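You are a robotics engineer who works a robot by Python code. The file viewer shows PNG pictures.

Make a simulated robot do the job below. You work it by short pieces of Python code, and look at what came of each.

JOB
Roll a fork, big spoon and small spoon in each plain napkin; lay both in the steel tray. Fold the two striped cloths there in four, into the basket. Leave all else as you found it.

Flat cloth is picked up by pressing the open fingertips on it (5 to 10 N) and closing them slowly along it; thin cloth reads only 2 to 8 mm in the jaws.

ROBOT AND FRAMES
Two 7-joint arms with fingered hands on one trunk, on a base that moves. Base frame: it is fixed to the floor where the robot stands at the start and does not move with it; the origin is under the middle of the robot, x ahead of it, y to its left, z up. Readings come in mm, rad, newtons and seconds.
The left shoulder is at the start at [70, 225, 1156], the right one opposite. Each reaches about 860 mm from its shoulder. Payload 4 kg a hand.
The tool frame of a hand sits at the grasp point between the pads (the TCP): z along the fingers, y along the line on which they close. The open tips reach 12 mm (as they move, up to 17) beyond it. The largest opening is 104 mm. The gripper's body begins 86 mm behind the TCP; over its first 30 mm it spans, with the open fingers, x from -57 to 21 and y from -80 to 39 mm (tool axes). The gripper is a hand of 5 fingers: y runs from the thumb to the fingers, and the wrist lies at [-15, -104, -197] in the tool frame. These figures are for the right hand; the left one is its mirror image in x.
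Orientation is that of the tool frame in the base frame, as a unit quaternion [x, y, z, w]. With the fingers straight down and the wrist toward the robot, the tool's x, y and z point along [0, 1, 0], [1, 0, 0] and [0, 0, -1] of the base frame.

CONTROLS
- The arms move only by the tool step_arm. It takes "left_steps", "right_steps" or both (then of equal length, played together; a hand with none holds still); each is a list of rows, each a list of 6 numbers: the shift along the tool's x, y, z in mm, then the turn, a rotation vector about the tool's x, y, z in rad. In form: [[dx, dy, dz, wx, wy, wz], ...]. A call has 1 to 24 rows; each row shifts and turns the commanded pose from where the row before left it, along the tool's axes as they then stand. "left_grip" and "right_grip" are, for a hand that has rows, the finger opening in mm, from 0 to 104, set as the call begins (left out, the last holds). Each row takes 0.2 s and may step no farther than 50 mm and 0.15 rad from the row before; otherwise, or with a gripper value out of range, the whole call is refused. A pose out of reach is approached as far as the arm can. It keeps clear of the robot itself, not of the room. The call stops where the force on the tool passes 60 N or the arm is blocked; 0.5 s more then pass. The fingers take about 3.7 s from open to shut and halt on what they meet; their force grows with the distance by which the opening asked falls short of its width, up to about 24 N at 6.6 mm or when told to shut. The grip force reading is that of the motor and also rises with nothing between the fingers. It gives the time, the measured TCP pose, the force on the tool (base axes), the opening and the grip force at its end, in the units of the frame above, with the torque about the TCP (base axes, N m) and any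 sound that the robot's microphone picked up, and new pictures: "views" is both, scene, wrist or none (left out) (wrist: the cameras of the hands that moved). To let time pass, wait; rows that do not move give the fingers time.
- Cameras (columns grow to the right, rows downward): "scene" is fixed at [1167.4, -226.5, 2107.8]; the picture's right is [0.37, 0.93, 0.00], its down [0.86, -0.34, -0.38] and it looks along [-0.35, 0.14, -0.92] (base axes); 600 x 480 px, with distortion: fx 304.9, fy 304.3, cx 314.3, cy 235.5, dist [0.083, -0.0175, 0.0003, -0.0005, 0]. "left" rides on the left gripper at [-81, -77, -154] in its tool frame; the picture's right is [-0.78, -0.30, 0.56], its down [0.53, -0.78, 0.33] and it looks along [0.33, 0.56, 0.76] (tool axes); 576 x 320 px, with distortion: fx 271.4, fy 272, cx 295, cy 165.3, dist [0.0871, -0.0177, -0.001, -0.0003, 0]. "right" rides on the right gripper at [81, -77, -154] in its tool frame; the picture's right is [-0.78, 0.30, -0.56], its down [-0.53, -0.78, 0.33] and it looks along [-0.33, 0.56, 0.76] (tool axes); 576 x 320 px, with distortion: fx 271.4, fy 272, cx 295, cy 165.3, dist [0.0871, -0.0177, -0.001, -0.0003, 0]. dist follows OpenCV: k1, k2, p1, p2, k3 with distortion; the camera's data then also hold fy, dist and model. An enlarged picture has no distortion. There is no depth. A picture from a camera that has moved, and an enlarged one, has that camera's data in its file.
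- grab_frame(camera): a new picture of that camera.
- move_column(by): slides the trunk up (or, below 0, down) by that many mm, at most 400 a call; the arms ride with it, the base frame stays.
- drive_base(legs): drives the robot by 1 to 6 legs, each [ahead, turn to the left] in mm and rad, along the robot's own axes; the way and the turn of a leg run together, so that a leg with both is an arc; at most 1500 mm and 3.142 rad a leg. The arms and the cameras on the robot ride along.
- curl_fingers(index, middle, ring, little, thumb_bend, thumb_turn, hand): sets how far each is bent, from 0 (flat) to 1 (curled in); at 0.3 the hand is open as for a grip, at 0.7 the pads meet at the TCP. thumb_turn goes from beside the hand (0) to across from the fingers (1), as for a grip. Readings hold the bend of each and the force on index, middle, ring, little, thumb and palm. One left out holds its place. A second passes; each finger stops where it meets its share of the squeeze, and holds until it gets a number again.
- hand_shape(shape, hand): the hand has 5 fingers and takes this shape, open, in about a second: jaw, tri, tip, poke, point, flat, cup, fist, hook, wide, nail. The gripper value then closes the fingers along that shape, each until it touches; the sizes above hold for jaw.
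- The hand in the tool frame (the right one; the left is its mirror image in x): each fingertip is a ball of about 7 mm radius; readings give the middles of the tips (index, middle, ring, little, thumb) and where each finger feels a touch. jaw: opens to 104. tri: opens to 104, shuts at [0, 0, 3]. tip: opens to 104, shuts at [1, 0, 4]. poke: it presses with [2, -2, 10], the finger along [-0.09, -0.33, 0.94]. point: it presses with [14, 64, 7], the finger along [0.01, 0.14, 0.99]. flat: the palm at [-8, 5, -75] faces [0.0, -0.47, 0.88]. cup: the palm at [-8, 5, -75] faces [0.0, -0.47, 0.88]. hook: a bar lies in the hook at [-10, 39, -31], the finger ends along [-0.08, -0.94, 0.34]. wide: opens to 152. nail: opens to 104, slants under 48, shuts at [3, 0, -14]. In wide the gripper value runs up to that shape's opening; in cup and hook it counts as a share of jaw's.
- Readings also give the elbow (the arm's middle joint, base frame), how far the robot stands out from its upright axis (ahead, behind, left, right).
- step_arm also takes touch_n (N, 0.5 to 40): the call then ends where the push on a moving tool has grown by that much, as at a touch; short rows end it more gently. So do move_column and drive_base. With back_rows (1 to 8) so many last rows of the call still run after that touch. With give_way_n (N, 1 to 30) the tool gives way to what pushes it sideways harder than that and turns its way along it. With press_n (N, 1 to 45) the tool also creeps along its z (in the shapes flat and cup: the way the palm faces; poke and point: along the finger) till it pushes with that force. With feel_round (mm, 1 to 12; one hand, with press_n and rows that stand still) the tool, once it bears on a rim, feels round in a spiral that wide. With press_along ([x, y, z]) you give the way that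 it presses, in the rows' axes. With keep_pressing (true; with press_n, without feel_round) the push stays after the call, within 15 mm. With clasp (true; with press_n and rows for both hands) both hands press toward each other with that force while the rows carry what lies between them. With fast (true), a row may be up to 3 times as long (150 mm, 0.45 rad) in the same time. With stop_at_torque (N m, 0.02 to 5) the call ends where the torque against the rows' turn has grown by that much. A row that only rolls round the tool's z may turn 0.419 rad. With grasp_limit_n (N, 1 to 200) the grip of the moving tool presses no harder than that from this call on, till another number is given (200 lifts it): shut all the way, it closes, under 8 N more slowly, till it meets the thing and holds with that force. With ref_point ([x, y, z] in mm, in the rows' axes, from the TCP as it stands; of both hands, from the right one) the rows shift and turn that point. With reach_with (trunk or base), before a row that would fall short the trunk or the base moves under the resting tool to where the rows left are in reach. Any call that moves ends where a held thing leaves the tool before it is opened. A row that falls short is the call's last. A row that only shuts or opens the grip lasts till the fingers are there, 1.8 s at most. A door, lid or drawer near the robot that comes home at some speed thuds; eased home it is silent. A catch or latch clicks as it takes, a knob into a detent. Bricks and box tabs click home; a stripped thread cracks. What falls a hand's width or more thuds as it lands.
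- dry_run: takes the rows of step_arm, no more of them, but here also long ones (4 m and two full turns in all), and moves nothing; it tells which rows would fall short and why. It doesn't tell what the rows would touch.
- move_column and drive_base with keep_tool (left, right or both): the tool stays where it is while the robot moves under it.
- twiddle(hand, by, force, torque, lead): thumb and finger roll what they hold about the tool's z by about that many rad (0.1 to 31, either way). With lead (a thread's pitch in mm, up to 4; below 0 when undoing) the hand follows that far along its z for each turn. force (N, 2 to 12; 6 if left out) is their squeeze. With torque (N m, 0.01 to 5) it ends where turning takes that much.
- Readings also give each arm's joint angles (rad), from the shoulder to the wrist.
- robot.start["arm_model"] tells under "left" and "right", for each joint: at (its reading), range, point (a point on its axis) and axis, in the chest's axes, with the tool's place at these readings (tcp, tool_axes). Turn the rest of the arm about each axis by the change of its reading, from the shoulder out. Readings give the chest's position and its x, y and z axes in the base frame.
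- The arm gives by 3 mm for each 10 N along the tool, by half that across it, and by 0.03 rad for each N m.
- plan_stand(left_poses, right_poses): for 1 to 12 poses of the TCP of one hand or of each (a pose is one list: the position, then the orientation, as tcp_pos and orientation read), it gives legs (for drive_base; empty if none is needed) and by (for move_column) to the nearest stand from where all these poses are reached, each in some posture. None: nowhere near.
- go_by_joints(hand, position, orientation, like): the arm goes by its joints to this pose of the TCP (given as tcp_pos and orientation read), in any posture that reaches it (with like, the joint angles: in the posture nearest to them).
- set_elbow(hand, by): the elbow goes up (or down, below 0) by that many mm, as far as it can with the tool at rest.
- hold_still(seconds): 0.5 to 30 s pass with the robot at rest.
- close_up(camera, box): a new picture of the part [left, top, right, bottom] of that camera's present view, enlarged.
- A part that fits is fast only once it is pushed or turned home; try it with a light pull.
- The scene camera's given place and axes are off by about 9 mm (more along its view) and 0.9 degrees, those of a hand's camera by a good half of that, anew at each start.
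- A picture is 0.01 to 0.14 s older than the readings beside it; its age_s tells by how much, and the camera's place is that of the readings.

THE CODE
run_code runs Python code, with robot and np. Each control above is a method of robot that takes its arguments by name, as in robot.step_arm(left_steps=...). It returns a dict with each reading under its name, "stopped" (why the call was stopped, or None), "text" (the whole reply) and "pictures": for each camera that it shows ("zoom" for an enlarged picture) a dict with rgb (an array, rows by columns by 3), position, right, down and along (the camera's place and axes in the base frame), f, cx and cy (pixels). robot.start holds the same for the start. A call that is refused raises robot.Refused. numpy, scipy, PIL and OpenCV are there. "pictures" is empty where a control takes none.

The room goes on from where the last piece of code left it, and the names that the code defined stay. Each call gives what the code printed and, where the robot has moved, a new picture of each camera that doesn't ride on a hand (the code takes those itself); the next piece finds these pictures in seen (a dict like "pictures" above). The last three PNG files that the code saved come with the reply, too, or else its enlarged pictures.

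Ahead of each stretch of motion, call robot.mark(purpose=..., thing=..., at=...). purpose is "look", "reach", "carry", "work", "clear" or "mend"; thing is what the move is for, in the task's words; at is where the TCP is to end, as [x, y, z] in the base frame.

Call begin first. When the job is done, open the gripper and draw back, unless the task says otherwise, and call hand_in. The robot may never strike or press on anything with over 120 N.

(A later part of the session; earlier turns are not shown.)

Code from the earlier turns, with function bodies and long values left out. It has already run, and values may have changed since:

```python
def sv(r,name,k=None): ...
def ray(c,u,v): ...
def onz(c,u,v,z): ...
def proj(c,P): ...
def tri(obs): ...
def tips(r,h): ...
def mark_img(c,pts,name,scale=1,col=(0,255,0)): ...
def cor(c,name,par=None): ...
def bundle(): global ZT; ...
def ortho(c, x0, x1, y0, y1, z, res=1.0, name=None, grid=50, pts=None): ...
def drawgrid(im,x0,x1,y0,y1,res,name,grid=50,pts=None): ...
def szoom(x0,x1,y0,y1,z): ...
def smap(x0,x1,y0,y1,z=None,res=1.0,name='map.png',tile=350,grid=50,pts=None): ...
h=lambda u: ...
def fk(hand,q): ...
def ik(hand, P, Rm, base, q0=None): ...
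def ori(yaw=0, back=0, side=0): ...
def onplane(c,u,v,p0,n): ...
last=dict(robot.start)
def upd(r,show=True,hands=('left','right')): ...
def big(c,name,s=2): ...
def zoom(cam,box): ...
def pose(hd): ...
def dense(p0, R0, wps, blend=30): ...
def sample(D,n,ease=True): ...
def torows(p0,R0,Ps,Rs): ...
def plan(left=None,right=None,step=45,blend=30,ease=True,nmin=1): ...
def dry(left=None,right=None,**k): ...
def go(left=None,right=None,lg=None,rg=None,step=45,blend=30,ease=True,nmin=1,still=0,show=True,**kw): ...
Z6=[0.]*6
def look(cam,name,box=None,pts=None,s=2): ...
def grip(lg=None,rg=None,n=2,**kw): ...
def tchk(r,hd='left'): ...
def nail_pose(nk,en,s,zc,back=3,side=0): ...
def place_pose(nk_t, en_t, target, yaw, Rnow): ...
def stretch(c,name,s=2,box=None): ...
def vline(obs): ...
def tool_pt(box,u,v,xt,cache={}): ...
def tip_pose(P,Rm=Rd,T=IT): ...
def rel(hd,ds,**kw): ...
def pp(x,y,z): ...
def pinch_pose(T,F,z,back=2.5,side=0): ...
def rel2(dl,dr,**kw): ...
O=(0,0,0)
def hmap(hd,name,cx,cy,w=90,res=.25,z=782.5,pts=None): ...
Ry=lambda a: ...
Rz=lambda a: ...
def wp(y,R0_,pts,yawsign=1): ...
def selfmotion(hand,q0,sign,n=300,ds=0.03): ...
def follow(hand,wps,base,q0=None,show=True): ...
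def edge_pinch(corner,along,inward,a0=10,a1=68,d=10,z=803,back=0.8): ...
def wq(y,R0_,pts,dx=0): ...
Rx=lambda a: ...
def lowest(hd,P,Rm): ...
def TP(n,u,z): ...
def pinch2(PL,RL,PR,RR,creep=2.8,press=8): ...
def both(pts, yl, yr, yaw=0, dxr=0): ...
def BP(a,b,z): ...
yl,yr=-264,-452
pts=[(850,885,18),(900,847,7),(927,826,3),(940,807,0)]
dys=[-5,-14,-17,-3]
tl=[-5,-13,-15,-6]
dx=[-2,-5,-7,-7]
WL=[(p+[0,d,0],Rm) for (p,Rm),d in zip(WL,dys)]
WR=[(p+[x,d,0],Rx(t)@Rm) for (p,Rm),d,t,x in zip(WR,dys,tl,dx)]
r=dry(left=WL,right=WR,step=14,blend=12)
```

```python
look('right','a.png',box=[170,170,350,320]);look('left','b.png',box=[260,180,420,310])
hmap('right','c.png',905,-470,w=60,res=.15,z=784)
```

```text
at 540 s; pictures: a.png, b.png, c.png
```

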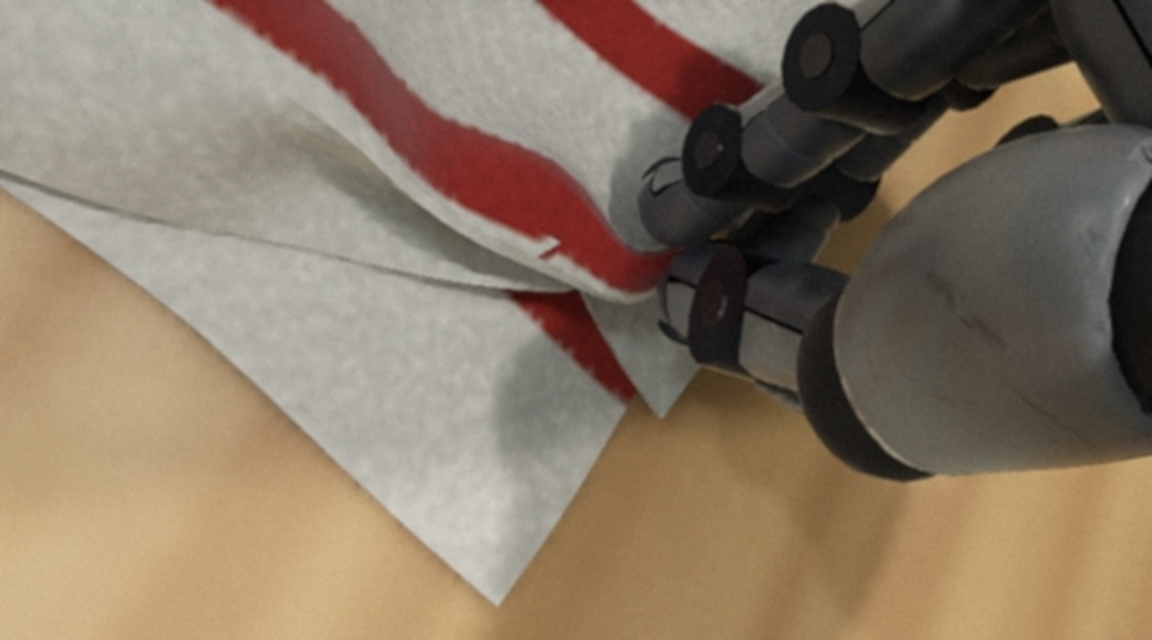

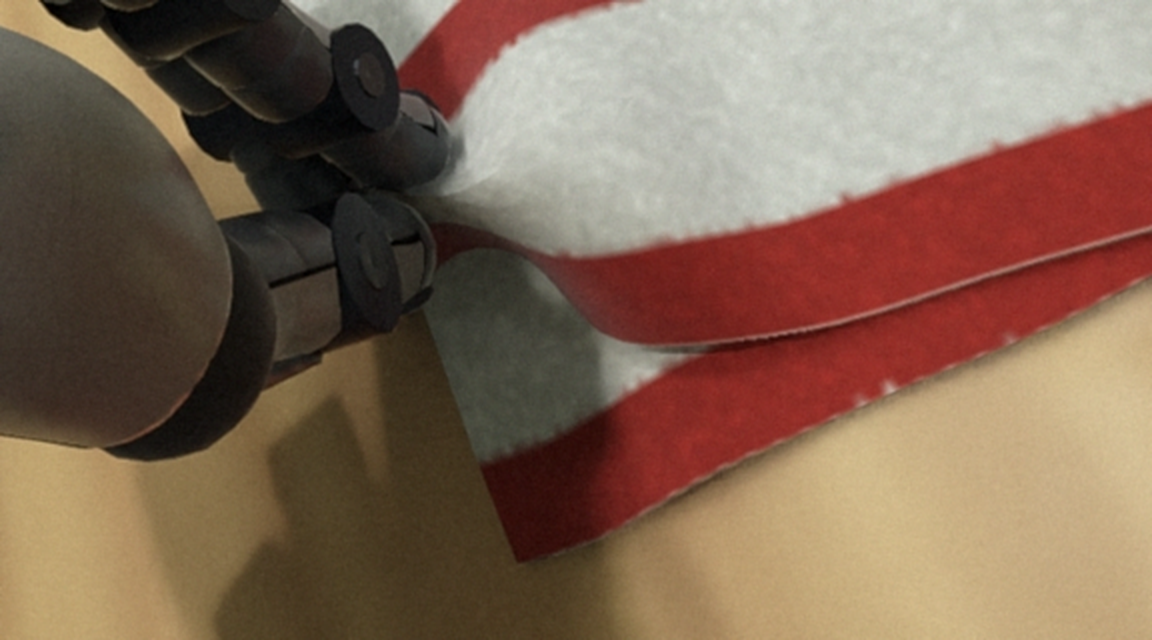

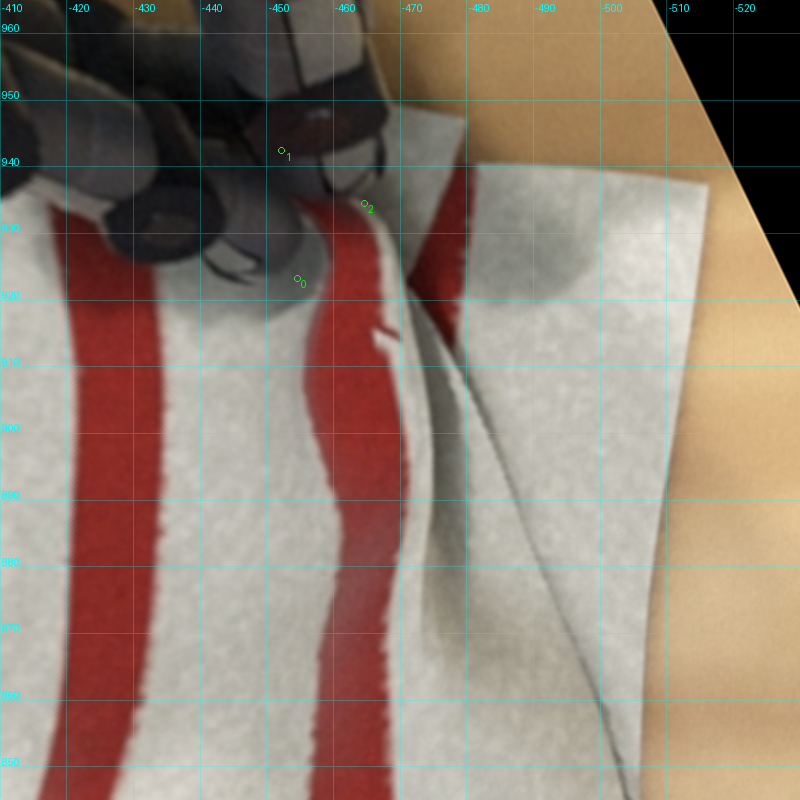

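```python
WL,WR=both([(940,798,0)],-270,-452,dxr=-8)
go(left=WL,right=WR,nmin=3,show=False)
rel2([(0,0,-2),O,O],[(0,0,-2),O,O],press_n=2.5)
rows=[[0,-3,0,0,0,0]]*7+[Z6]
upd(robot.step_arm(left_steps=rows,right_steps=rows,left_grip=42,right_grip=42,press_n=2.5))
hmap('left','a.png',905,-260,w=70,res=.2,z=784)
hmap('right','b.png',905,-470,w=70,res=.2,z=784)
```

```text
t 542.4 stopped: None
  left [939.7, -270.0, 794.8] F [0.7, -1.2, 2.5] w 0.0 gf 9.4 ff [0.0, 0.1, 0.0, 0.0, 0.0, 0.0] elb [755.0, 74.0, 1012.0]
  right [931.6, -452.0, 796.0] F [0.2, 2.0, 3.6] w 0.0 gf 9.9 ff [0.0, 0.1, 0.1, 0.0, 0.0, 0.0] elb [691.0, -711.0, 1017.0]
t 544.5 stopped: None
  left [939.9, -249.0, 793.5] F [1.1, -2.2, 1.8] w 29.7 gf 1.1 ff [0.0, 0.0, 0.0, 0.1, 0.0, 0.0] elb [748.0, 89.0, 1011.0]
  right [934.1, -471.8, 792.7] F [0.4, 3.9, 0.9] w 32.3 gf 1.5 ff [0.0, 0.0, 0.0, 0.0, 0.0, 0.0] elb [686.0, -716.0, 1017.0]
at 545 s; pictures: scene, a.png, b.png
```

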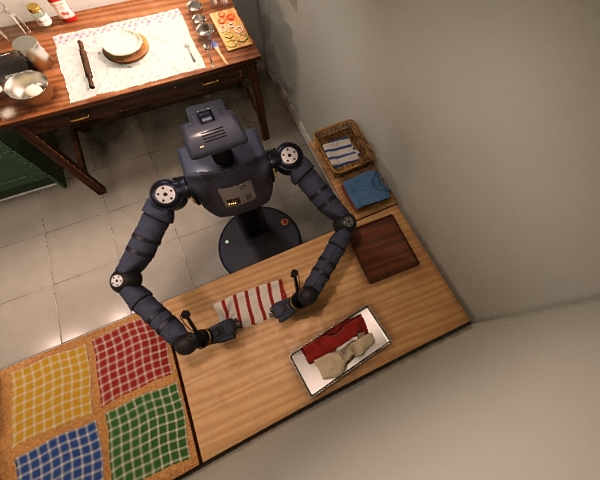

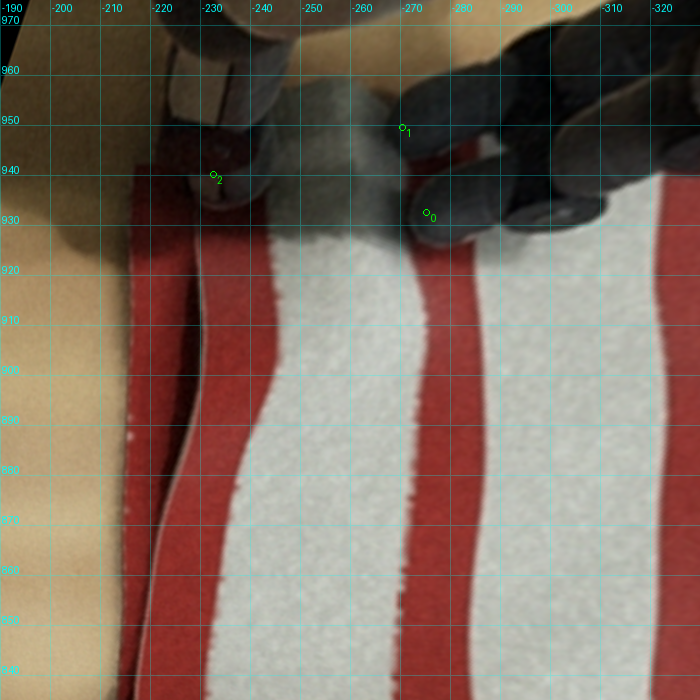

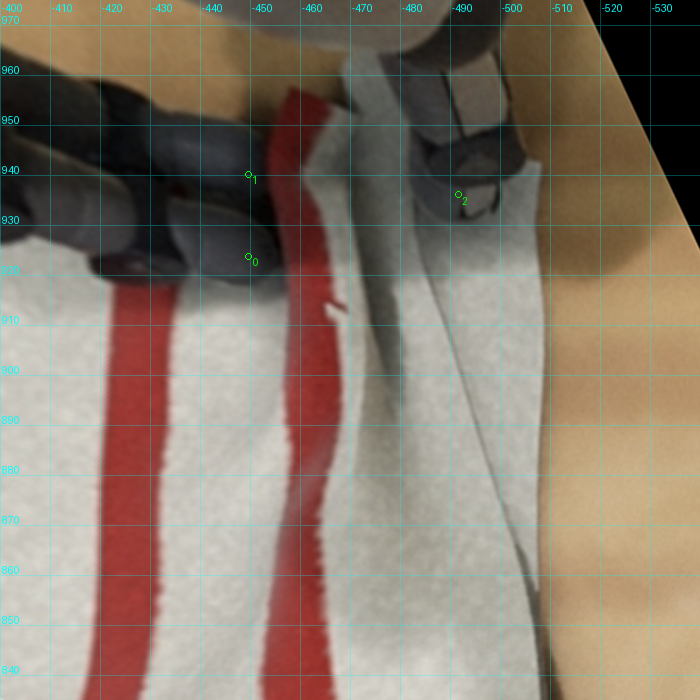

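```python
robot.mark(purpose="clear",thing="red striped cloth",at=[934,-475,812])
rel2([(0,2.5,0),(0,2.5,0),(0,2,0),(0,1,6),(0,0,10)],[(0,0,2),(0,-1,3),(0,-1,4),(0,-1,4),(0,0,4)])
hmap('left','a.png',905,-260,w=70,res=.2,z=784)
hmap('right','b.png',905,-470,w=70,res=.2,z=784)
look('right','c.png',box=[170,150,370,310])
```

```text
t 546.1 stopped: None
  left [940.0, -240.6, 807.9] F [-1.2, 0.3, -0.8] w 39.6 gf 0.0 ff [0.1, 0.1, 0.1, 0.1, 0.1, 0.0] elb [747.0, 97.0, 1017.0]
  right [934.1, -475.7, 807.6] F [0.2, -0.1, -1.4] w 38.5 gf 0.1 ff [0.0, 0.0, 0.0, 0.0, 0.1, 0.0] elb [685.0, -719.0, 1023.0]
at 546 s; pictures: scene, a.png, b.png, c.png
```

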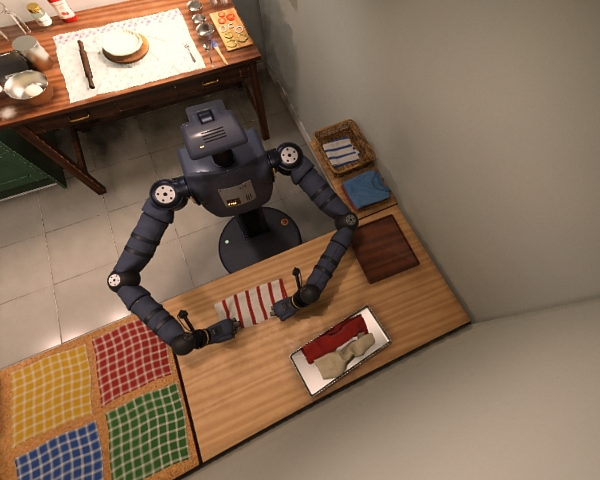

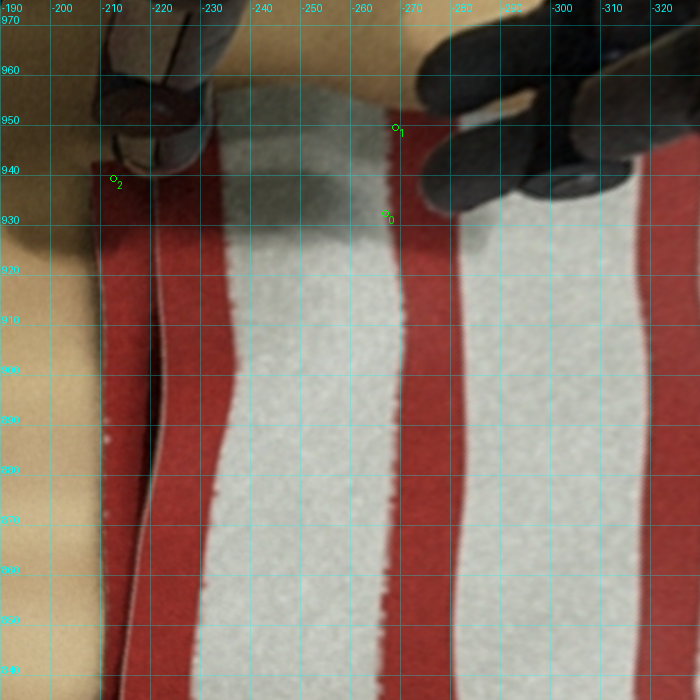

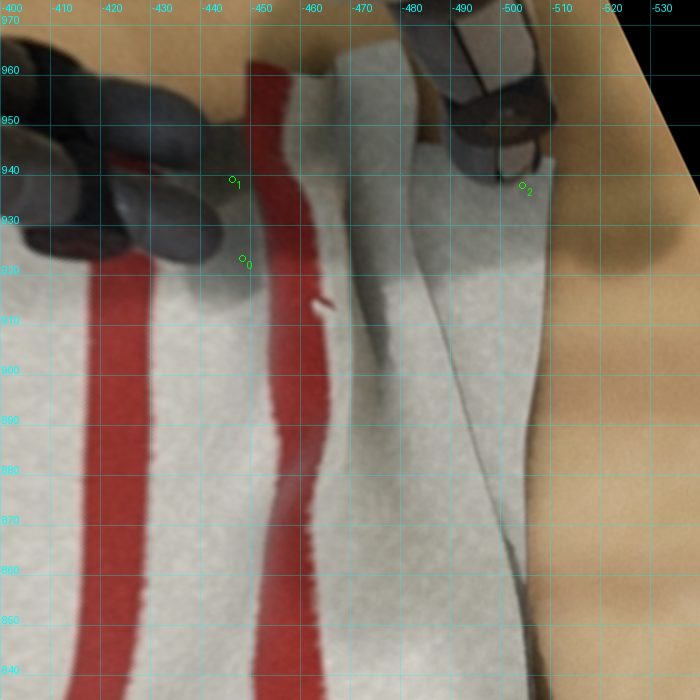

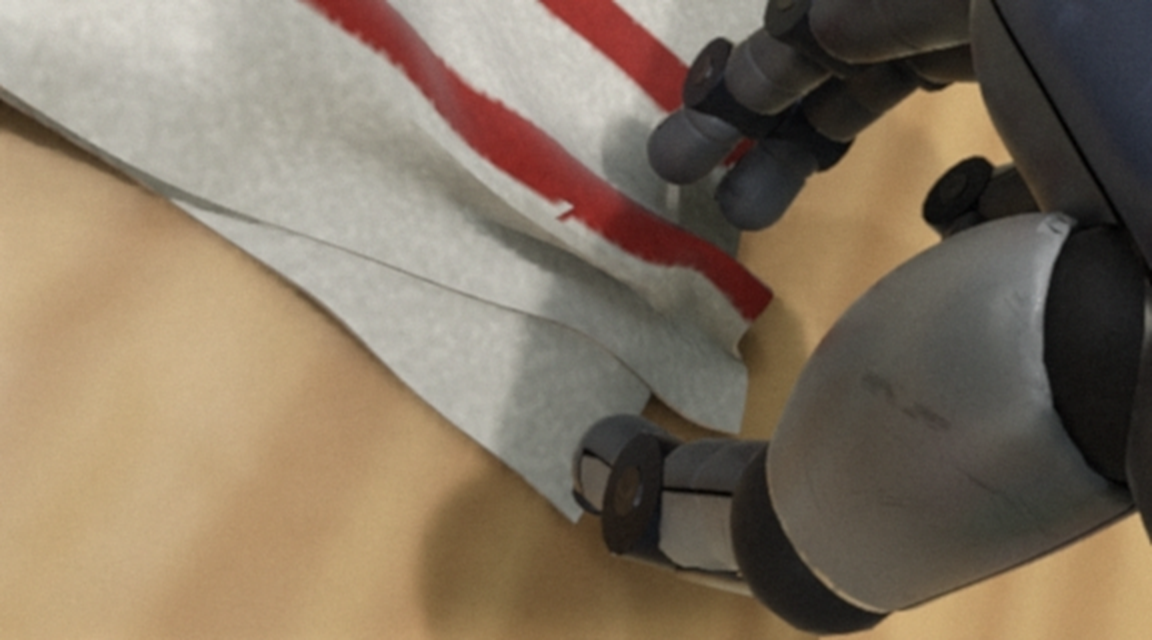

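```python
print(last['right_fingertips'])
Rt=ori(97,11);th=np.array(last['right_fingertips'][4],float)
def thumb_at(x,y,z): return np.array([x,y,z],float)-Rt@th
robot.mark(purpose="work",thing="red striped cloth, smooth the right corner",at=[float(v) for v in thumb_at(937,-502,790)])
go(right=[(thumb_at(952,-482,812),Rt),(thumb_at(955,-476.5,803),Rt),(thumb_at(955,-476.5,794),Rt)],step=10,blend=5,show=False)
rel('right',[(0,0,-2.5),O,O],press_n=2.5)
print(tips(last,'right')[[0,1,4]].round(1))
hmap('right','a.png',925,-470,w=60,res=.2,z=784)
```

```text
[[7.5, 28.2, 4.5], [-8.6, 28.3, 4.4], [-26.0, -6.7, -54.7], [-36.7, -7.3, -62.6], [-0.2, -29.1, 2.8]]
t 548.8 stopped: None
  right [951.5, -447.9, 798.6] F [0.7, 1.1, 5.1] w 39.4 gf 0.0 ff [0.1, 0.0, 0.0, 0.1, 0.0, 0.0] elb [696.0, -698.0, 1001.0]
[[ 940.6 -420.5  799.4]
 [ 956.5 -418.4  799.5]
 [ 955.1 -475.8  790.5]]
at 549 s; pictures: scene, a.png
```

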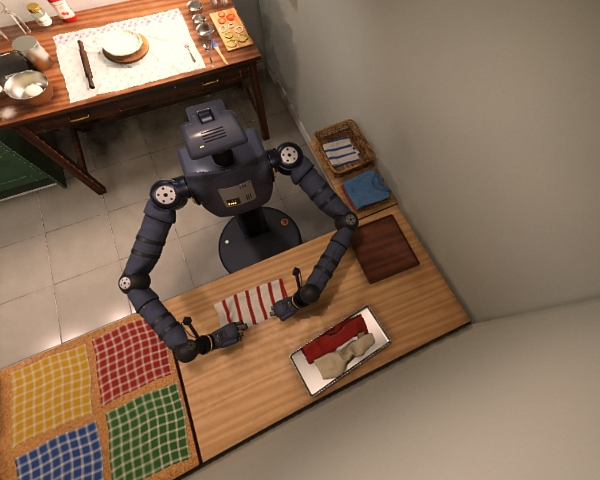

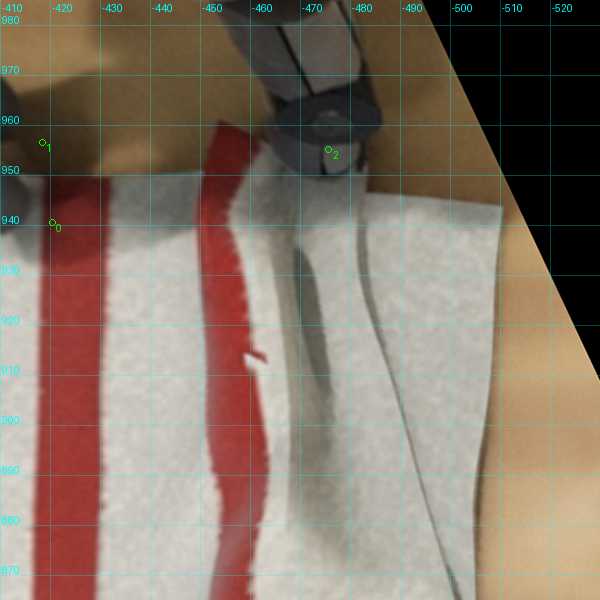

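```python
rel('right',[(-1,-4,0)]*3+[(-2.5,-4,0)]*3,press_n=2.5)
robot.mark(purpose="clear",thing="red striped cloth",at=[940,-480,830])
rel('right',[(0,0,6),(0,-1,10)])
hmap('right','a.png',925,-470,w=60,res=.2,z=784)
look('right','c.png',box=[170,150,370,310])
```

```text
t 550.4 stopped: None
  right [941.2, -469.9, 797.9] F [1.2, 2.8, 6.9] w 41.4 gf 0.1 ff [0.0, 0.0, 0.0, 0.0, 0.0, 0.0] elb [682.0, -712.0, 1001.0]
t 551.3 stopped: None
  right [940.7, -472.5, 810.0] F [0.3, 2.3, -0.3] w 41.1 gf 0.1 ff [0.0, 0.0, 0.0, 0.0, 0.0, 0.0] elb [681.0, -715.0, 1006.0]
at 551 s; pictures: scene, a.png, c.png
```

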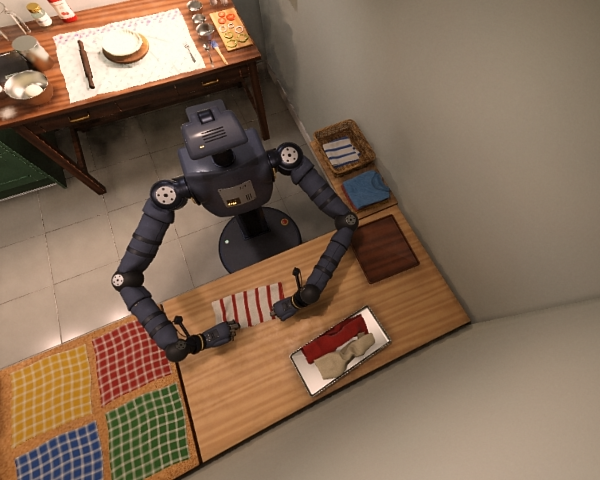

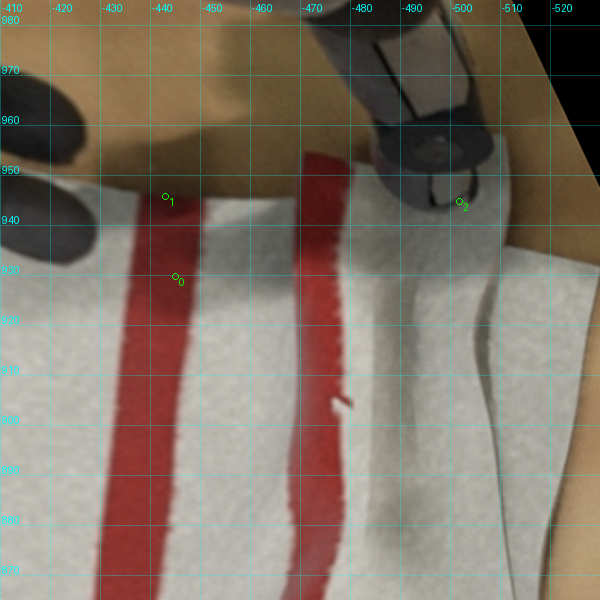

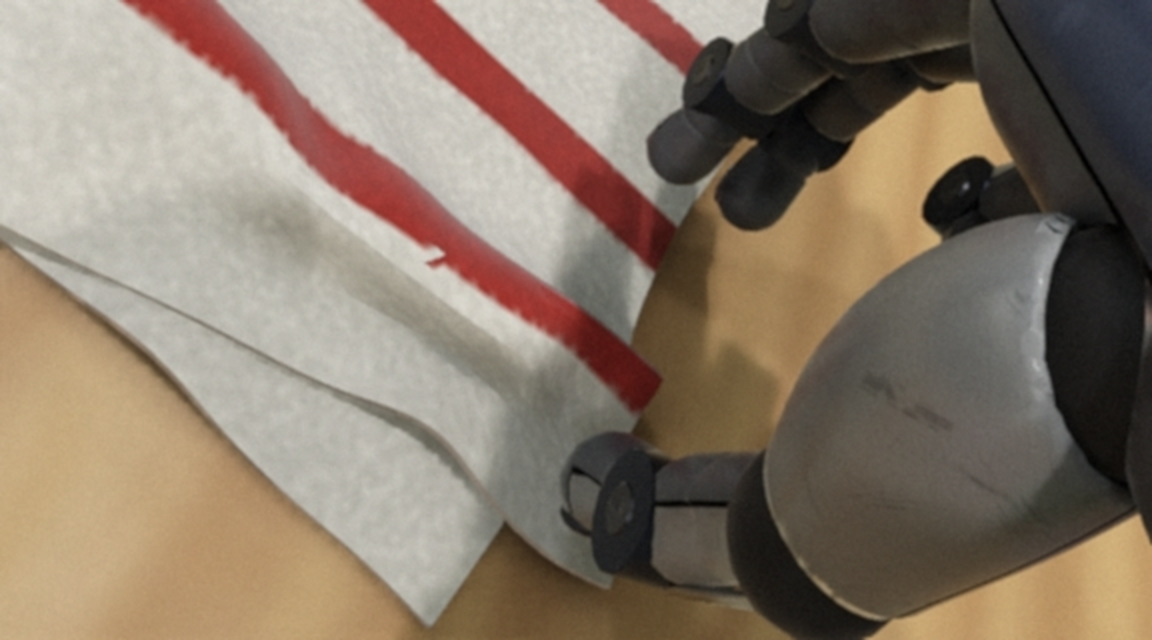

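```python
robot.mark(purpose="reach",thing="red striped cloth, middle line",at=[878,-375,800])
go(left=[(np.array([938,-240,840.]),ori(-90,1)),(np.array([905,-250,890.]),ori(-89,1))],right=[(np.array([940,-478,850.]),ori(97,11)),(np.array([900,-560,970.]),ori(70,10))],lg=54)
smap(740,1060,-570,-170,784,0.36,'c.png')
hmap('left','a.png',880,-370,w=170,res=.4,z=784)
look('left','b.png')
```

```text
t 553.2 stopped: None
  left [905.0, -250.7, 889.8] F [-1.4, -0.2, -0.4] w 51.7 gf 0.1 ff [0.0, 0.1, 0.0, 0.0, 0.0, 0.1] elb [748.0, 115.0, 1051.0]
  right [900.5, -560.0, 970.0] F [1.1, 1.3, -1.0] w 40.0 gf 0.1 ff [0.0, 0.1, 0.0, 0.0, 0.0, 0.0] elb [581.0, -797.0, 1084.0]
at 553 s; pictures: scene, c.png, a.png, b.png
```

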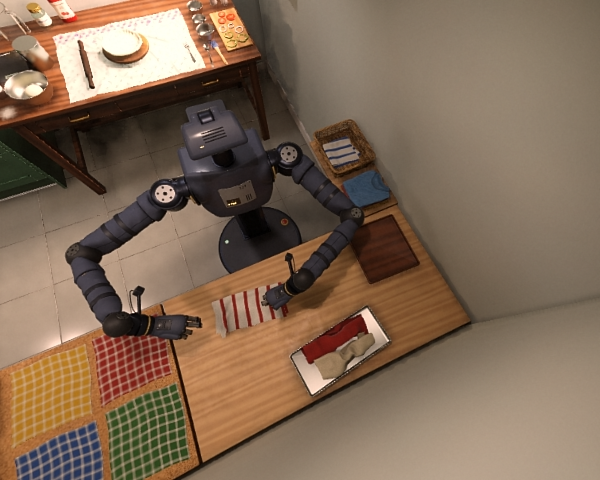

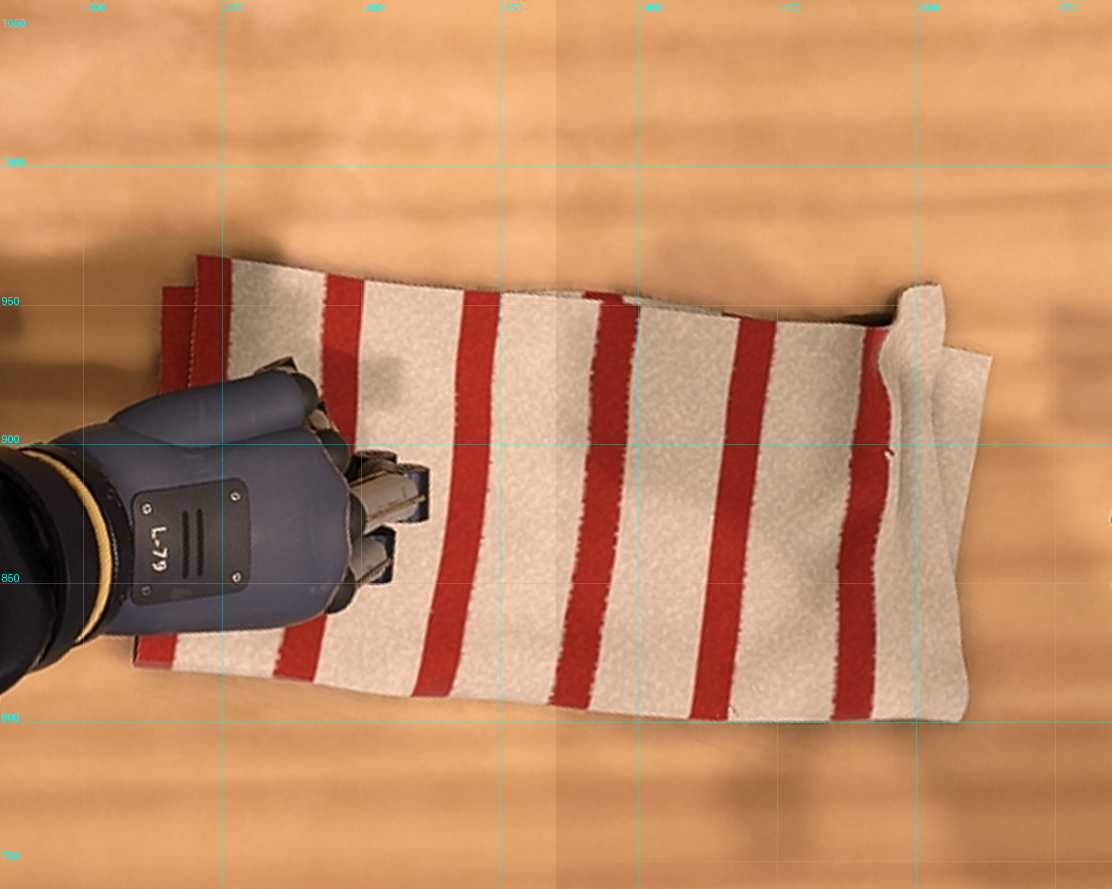

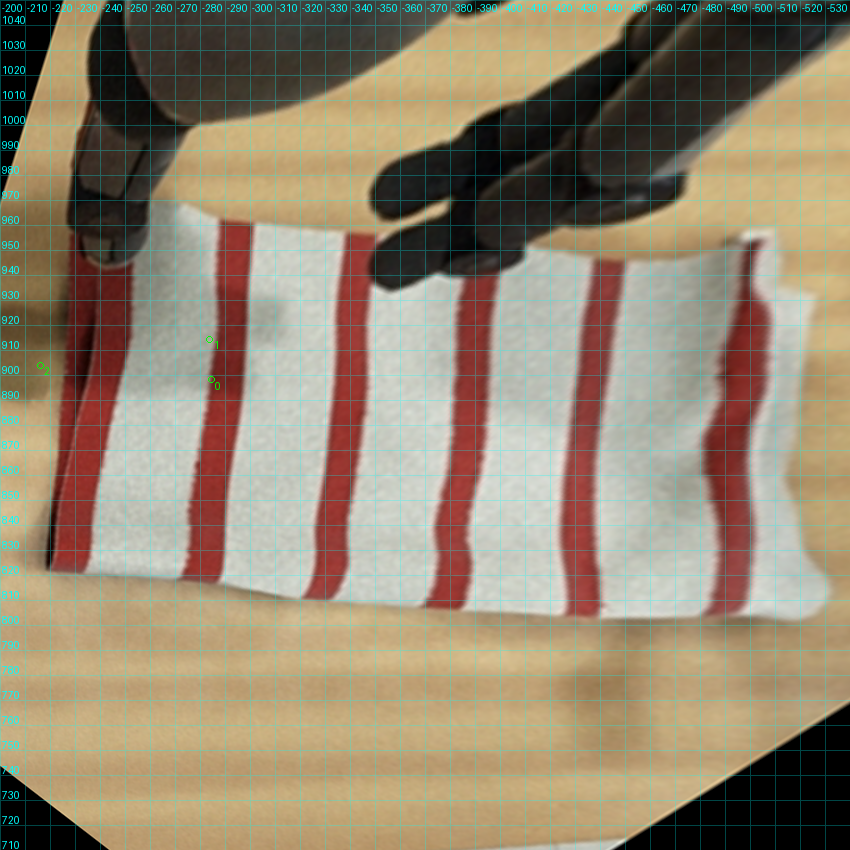

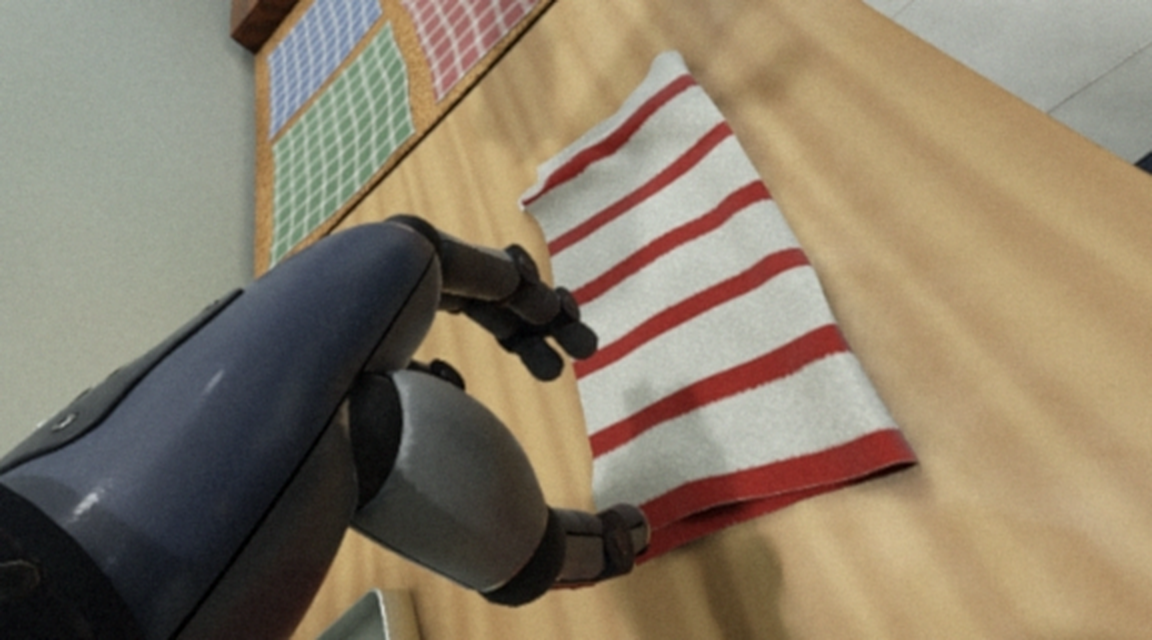

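```python
Rm=ori(-95,0.8);Pm=np.array([880,-375.5,803.])
go(left=[(np.array([888,-345,850.]),ori(-93,1)),(Pm+[0,0,12],Rm),(Pm+[0,0,-4],Rm)],step=25,blend=15,show=False)
rel('left',[(0,0,-3.5),O,O,O,O],press_n=9,grasp_limit_n=12)
print(tips(last,'left')[[0,1,4]].round(1))
upd(robot.step_arm(left_steps=[Z6]*10,left_grip=0,press_n=9),True,('left',))
print(last['left_fingertips'])
robot.mark(purpose="work",thing="red striped cloth, second fold",at=[900,-330,990])
rel('left',[(0,0,8),(0,0,12),(0,0,15),(0,0,15)])
look('left','a.png');look('right','b.png')
c=szoom(780,980,-540,-210,810);big(c,'c.png',2)
```

```text
t 557.0 stopped: None
  left [879.2, -376.0, 793.0] F [-0.6, 0.3, 8.7] w 53.9 gf 0.1 ff [0.1, 0.1, 0.0, 0.0, 0.0, 0.0] elb [770.0, 9.0, 1006.0]
[[ 868.8 -408.8  789.1]
 [ 885.  -410.   789.3]
 [ 881.9 -341.5  789.3]]
t 561.9 stopped: None
  left [879.8, -375.2, 792.6] F [1.4, 2.6, 10.2] w 0.7 gf 11.3 ff [0.1, 0.1, 0.0, 0.0, 0.0, 0.0] elb [769.0, 10.0, 1005.0]
[[-8.8, -2.3, 2.9], [7.1, -4.1, 2.4], [25.1, -5.3, -65.3], [37.5, -4.5, -71.0], [1.1, -19.2, 1.4]]
t 563.1 stopped: None
  left [879.3, -375.5, 837.5] F [-0.1, -0.6, -1.2] w 1.8 gf 11.9 ff [0.0, 0.1, 0.1, 0.1, 0.1, 0.0] elb [775.0, 13.0, 1025.0]
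at 563 s; pictures: scene, a.png, b.png, c.png
```

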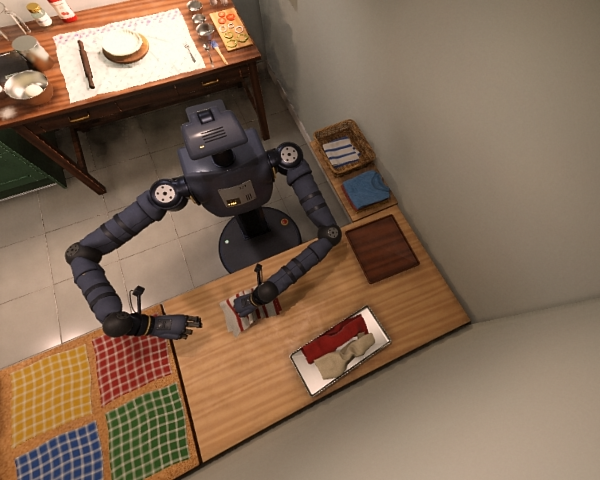

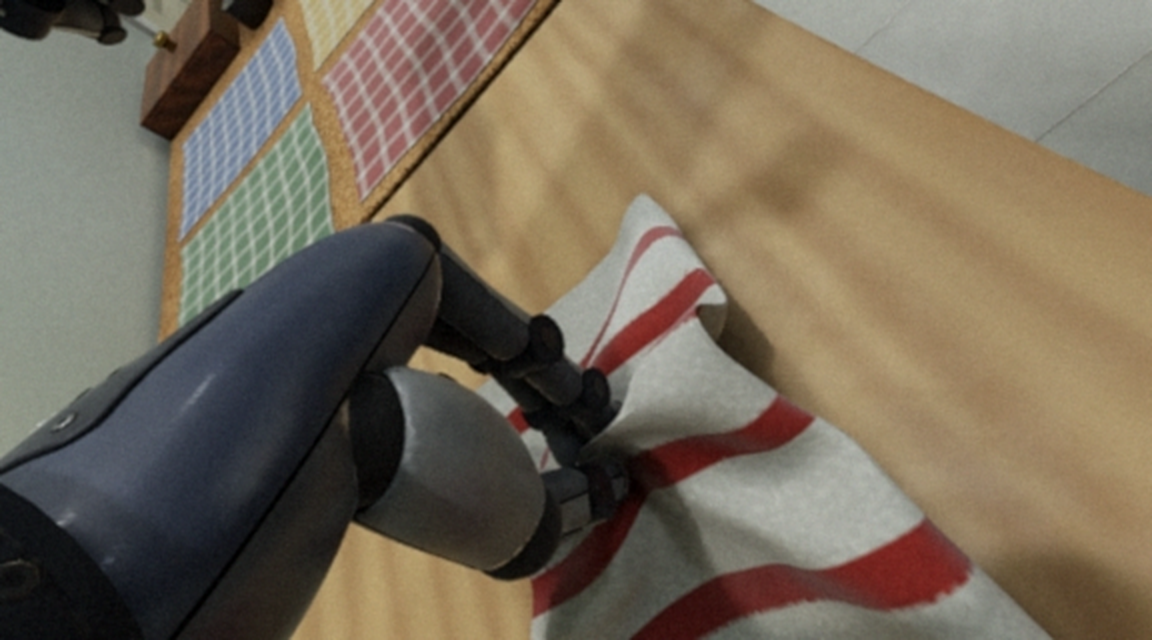

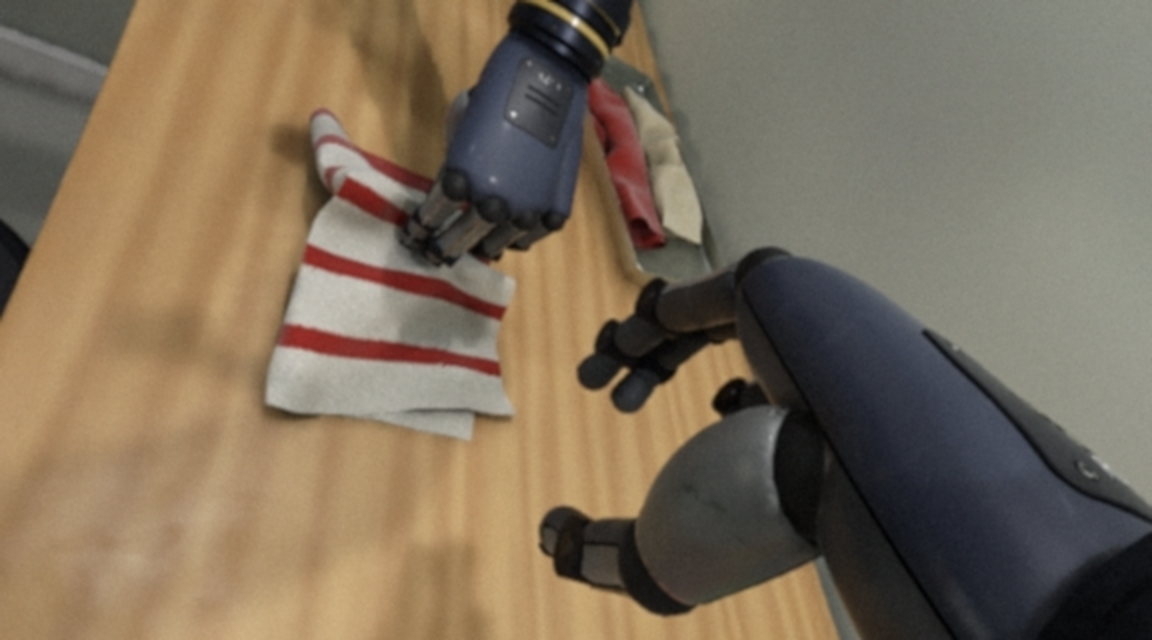

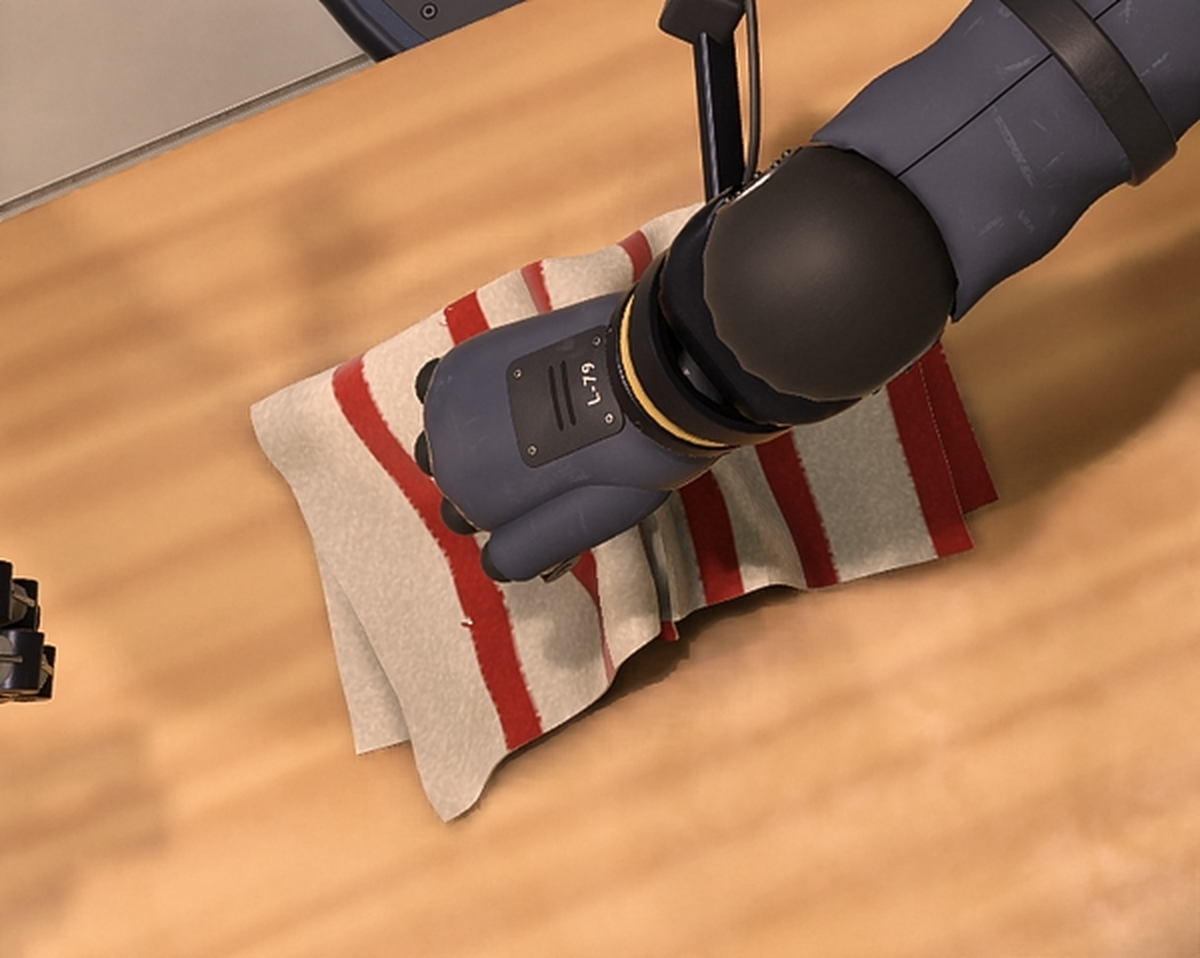

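```python
go(left=[(np.array([880,-375.5,900.]),Rm),(np.array([882,-374,965.]),Rm)],step=18)
look('left','a.png');look('right','b.png')
c=szoom(780,1000,-500,-250,880);big(c,'c.png',2)
```

```text
t 565.7 stopped: None
  left [882.9, -373.9, 963.7] F [-0.2, -0.6, -2.1] w 1.8 gf 11.9 ff [0.0, 0.0, 0.0, 0.1, 0.0, 0.0] elb [788.0, 9.0, 1090.0]
at 567 s; pictures: scene, a.png, b.png, c.png
```

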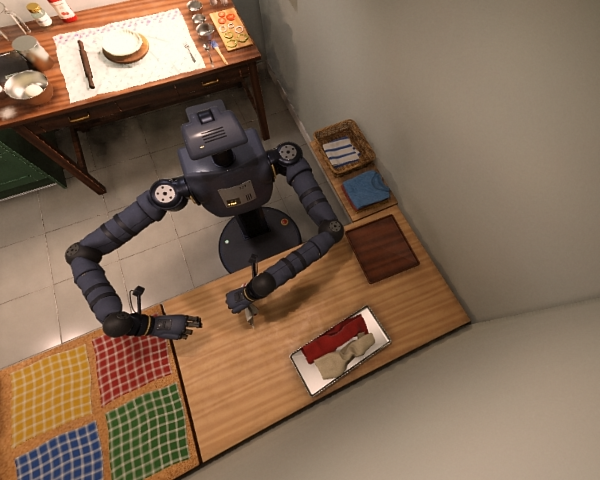

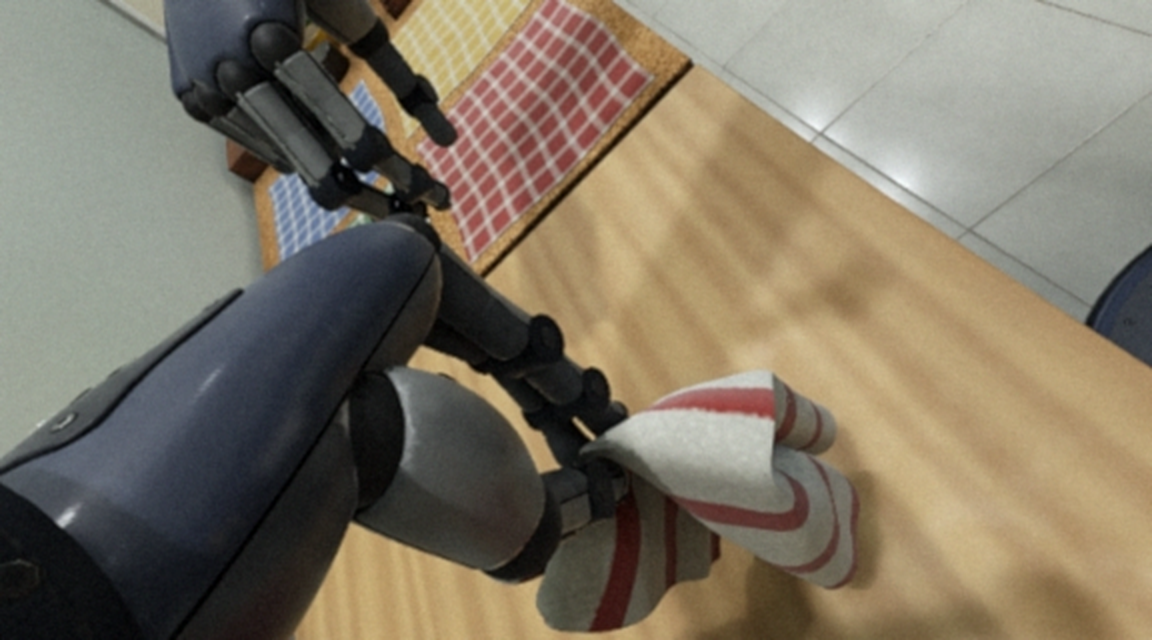

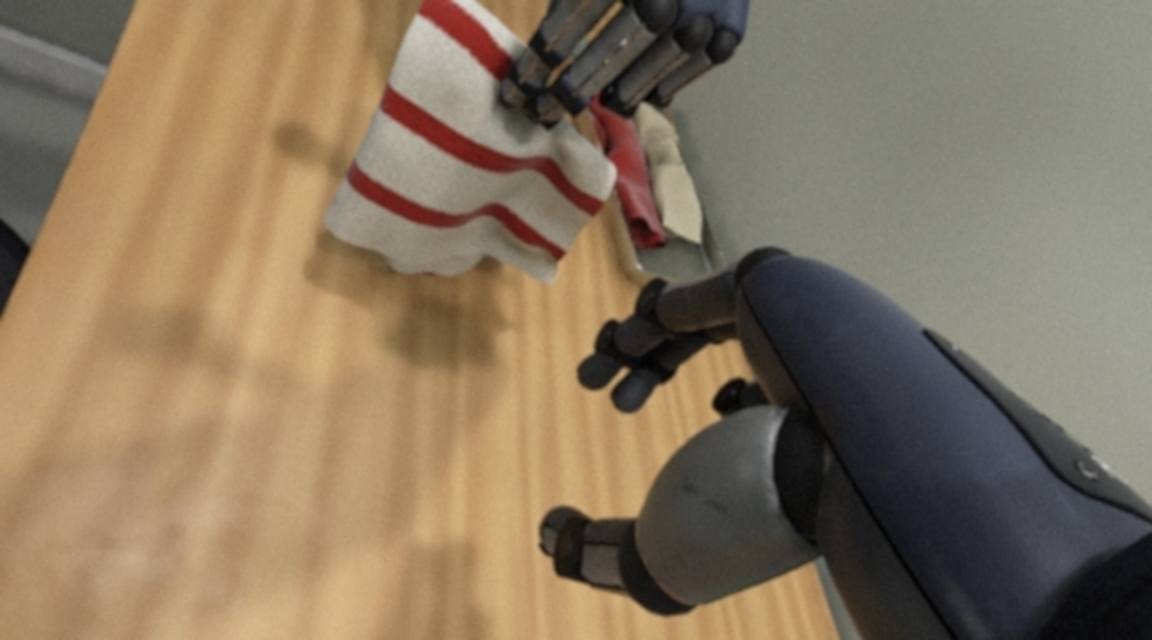

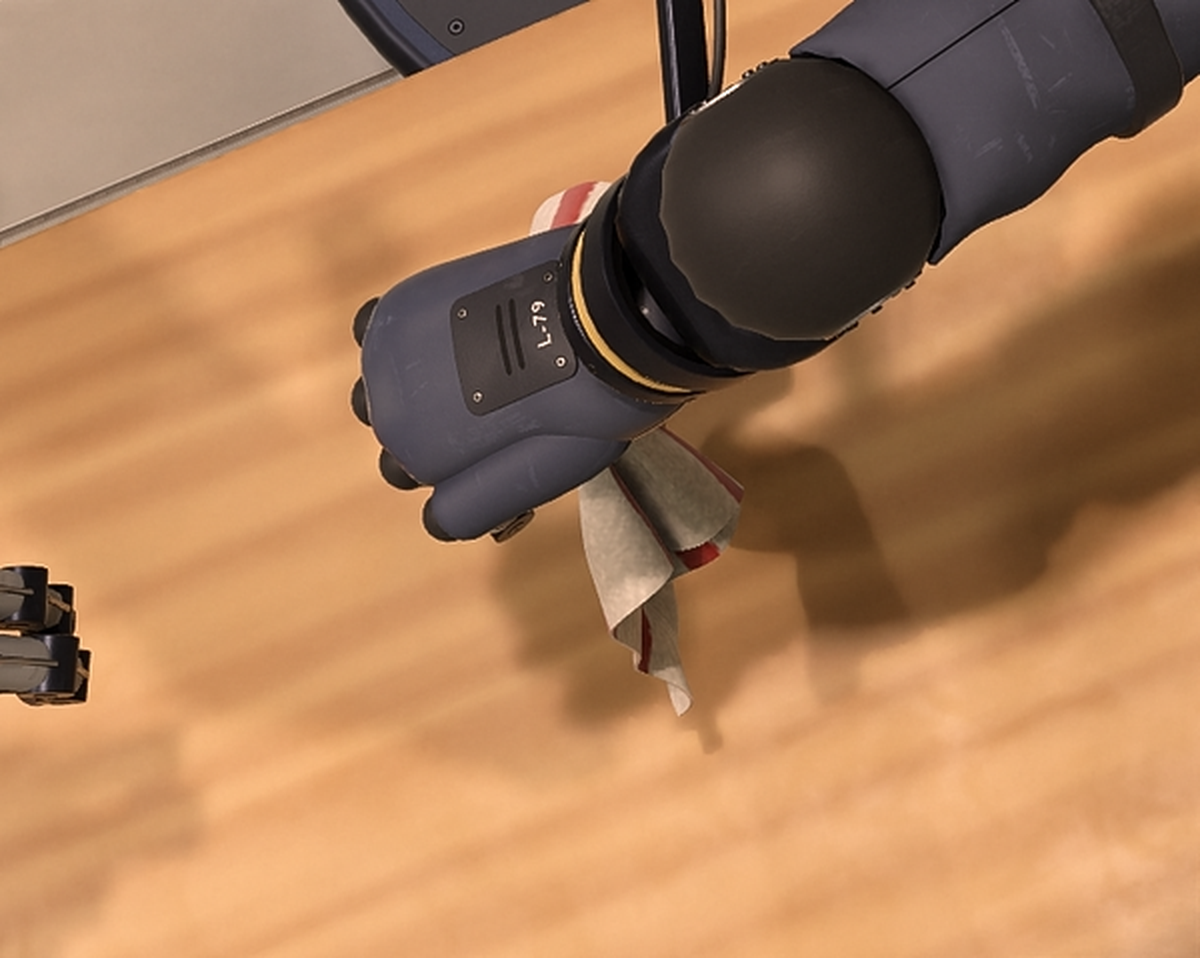

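```python
robot.mark(purpose="carry",thing="red striped cloth, into the basket",at=[float(v) for v in BP(-35,0,852)])
W=[(np.array([900,-340,1005.]),ori(-90,2)),(np.array([972,-192,1020.]),ori(-68,4))]
r=dry(left=W,step=30)
go(left=W,step=30)
r=upd(robot.drive_base(legs=[[0,1.247]]))
print(last['robot x, y, heading'])
c=szoom(250,670,120,480,900);big(c,'a.png',2)
look('left','b.png')
```

```text
10 rows; every row is in reach
left fingertips at the last pose, as now bent (base frame): [[963.0, -193.0, 1017.0], [978.0, -186.0, 1018.0], [992.0, -173.0, 1085.0], [1002.0, -168.0, 1091.0], [966.0, -175.0, 1017.0]]
t 569.7 stopped: None
  left [972.3, -191.0, 1019.9] F [0.2, -2.2, -1.2] w 1.8 gf 12.4 ff [0.1, 0.0, 0.0, 0.0, 0.0, 0.1] elb [741.0, 140.0, 1112.0]
t 573.6 stopped: None
  left [524.4, 302.1, 1020.3] F [0.4, 0.1, -0.3] w 1.5 gf 11.6 ff [0.0, 0.0, 0.0, 0.0, 0.0, 0.0] elb [134.0, 198.0, 1112.0]
  right [846.2, 109.8, 969.8] F [-0.7, 0.1, -0.3] w 40.0 gf 0.2 ff [0.0, 0.0, 0.0, 0.1, 0.0, 0.0] elb [960.0, -271.0, 1083.0]
[391.9, -265.4, 1.238]
at 575 s; pictures: scene, a.png, b.png
```

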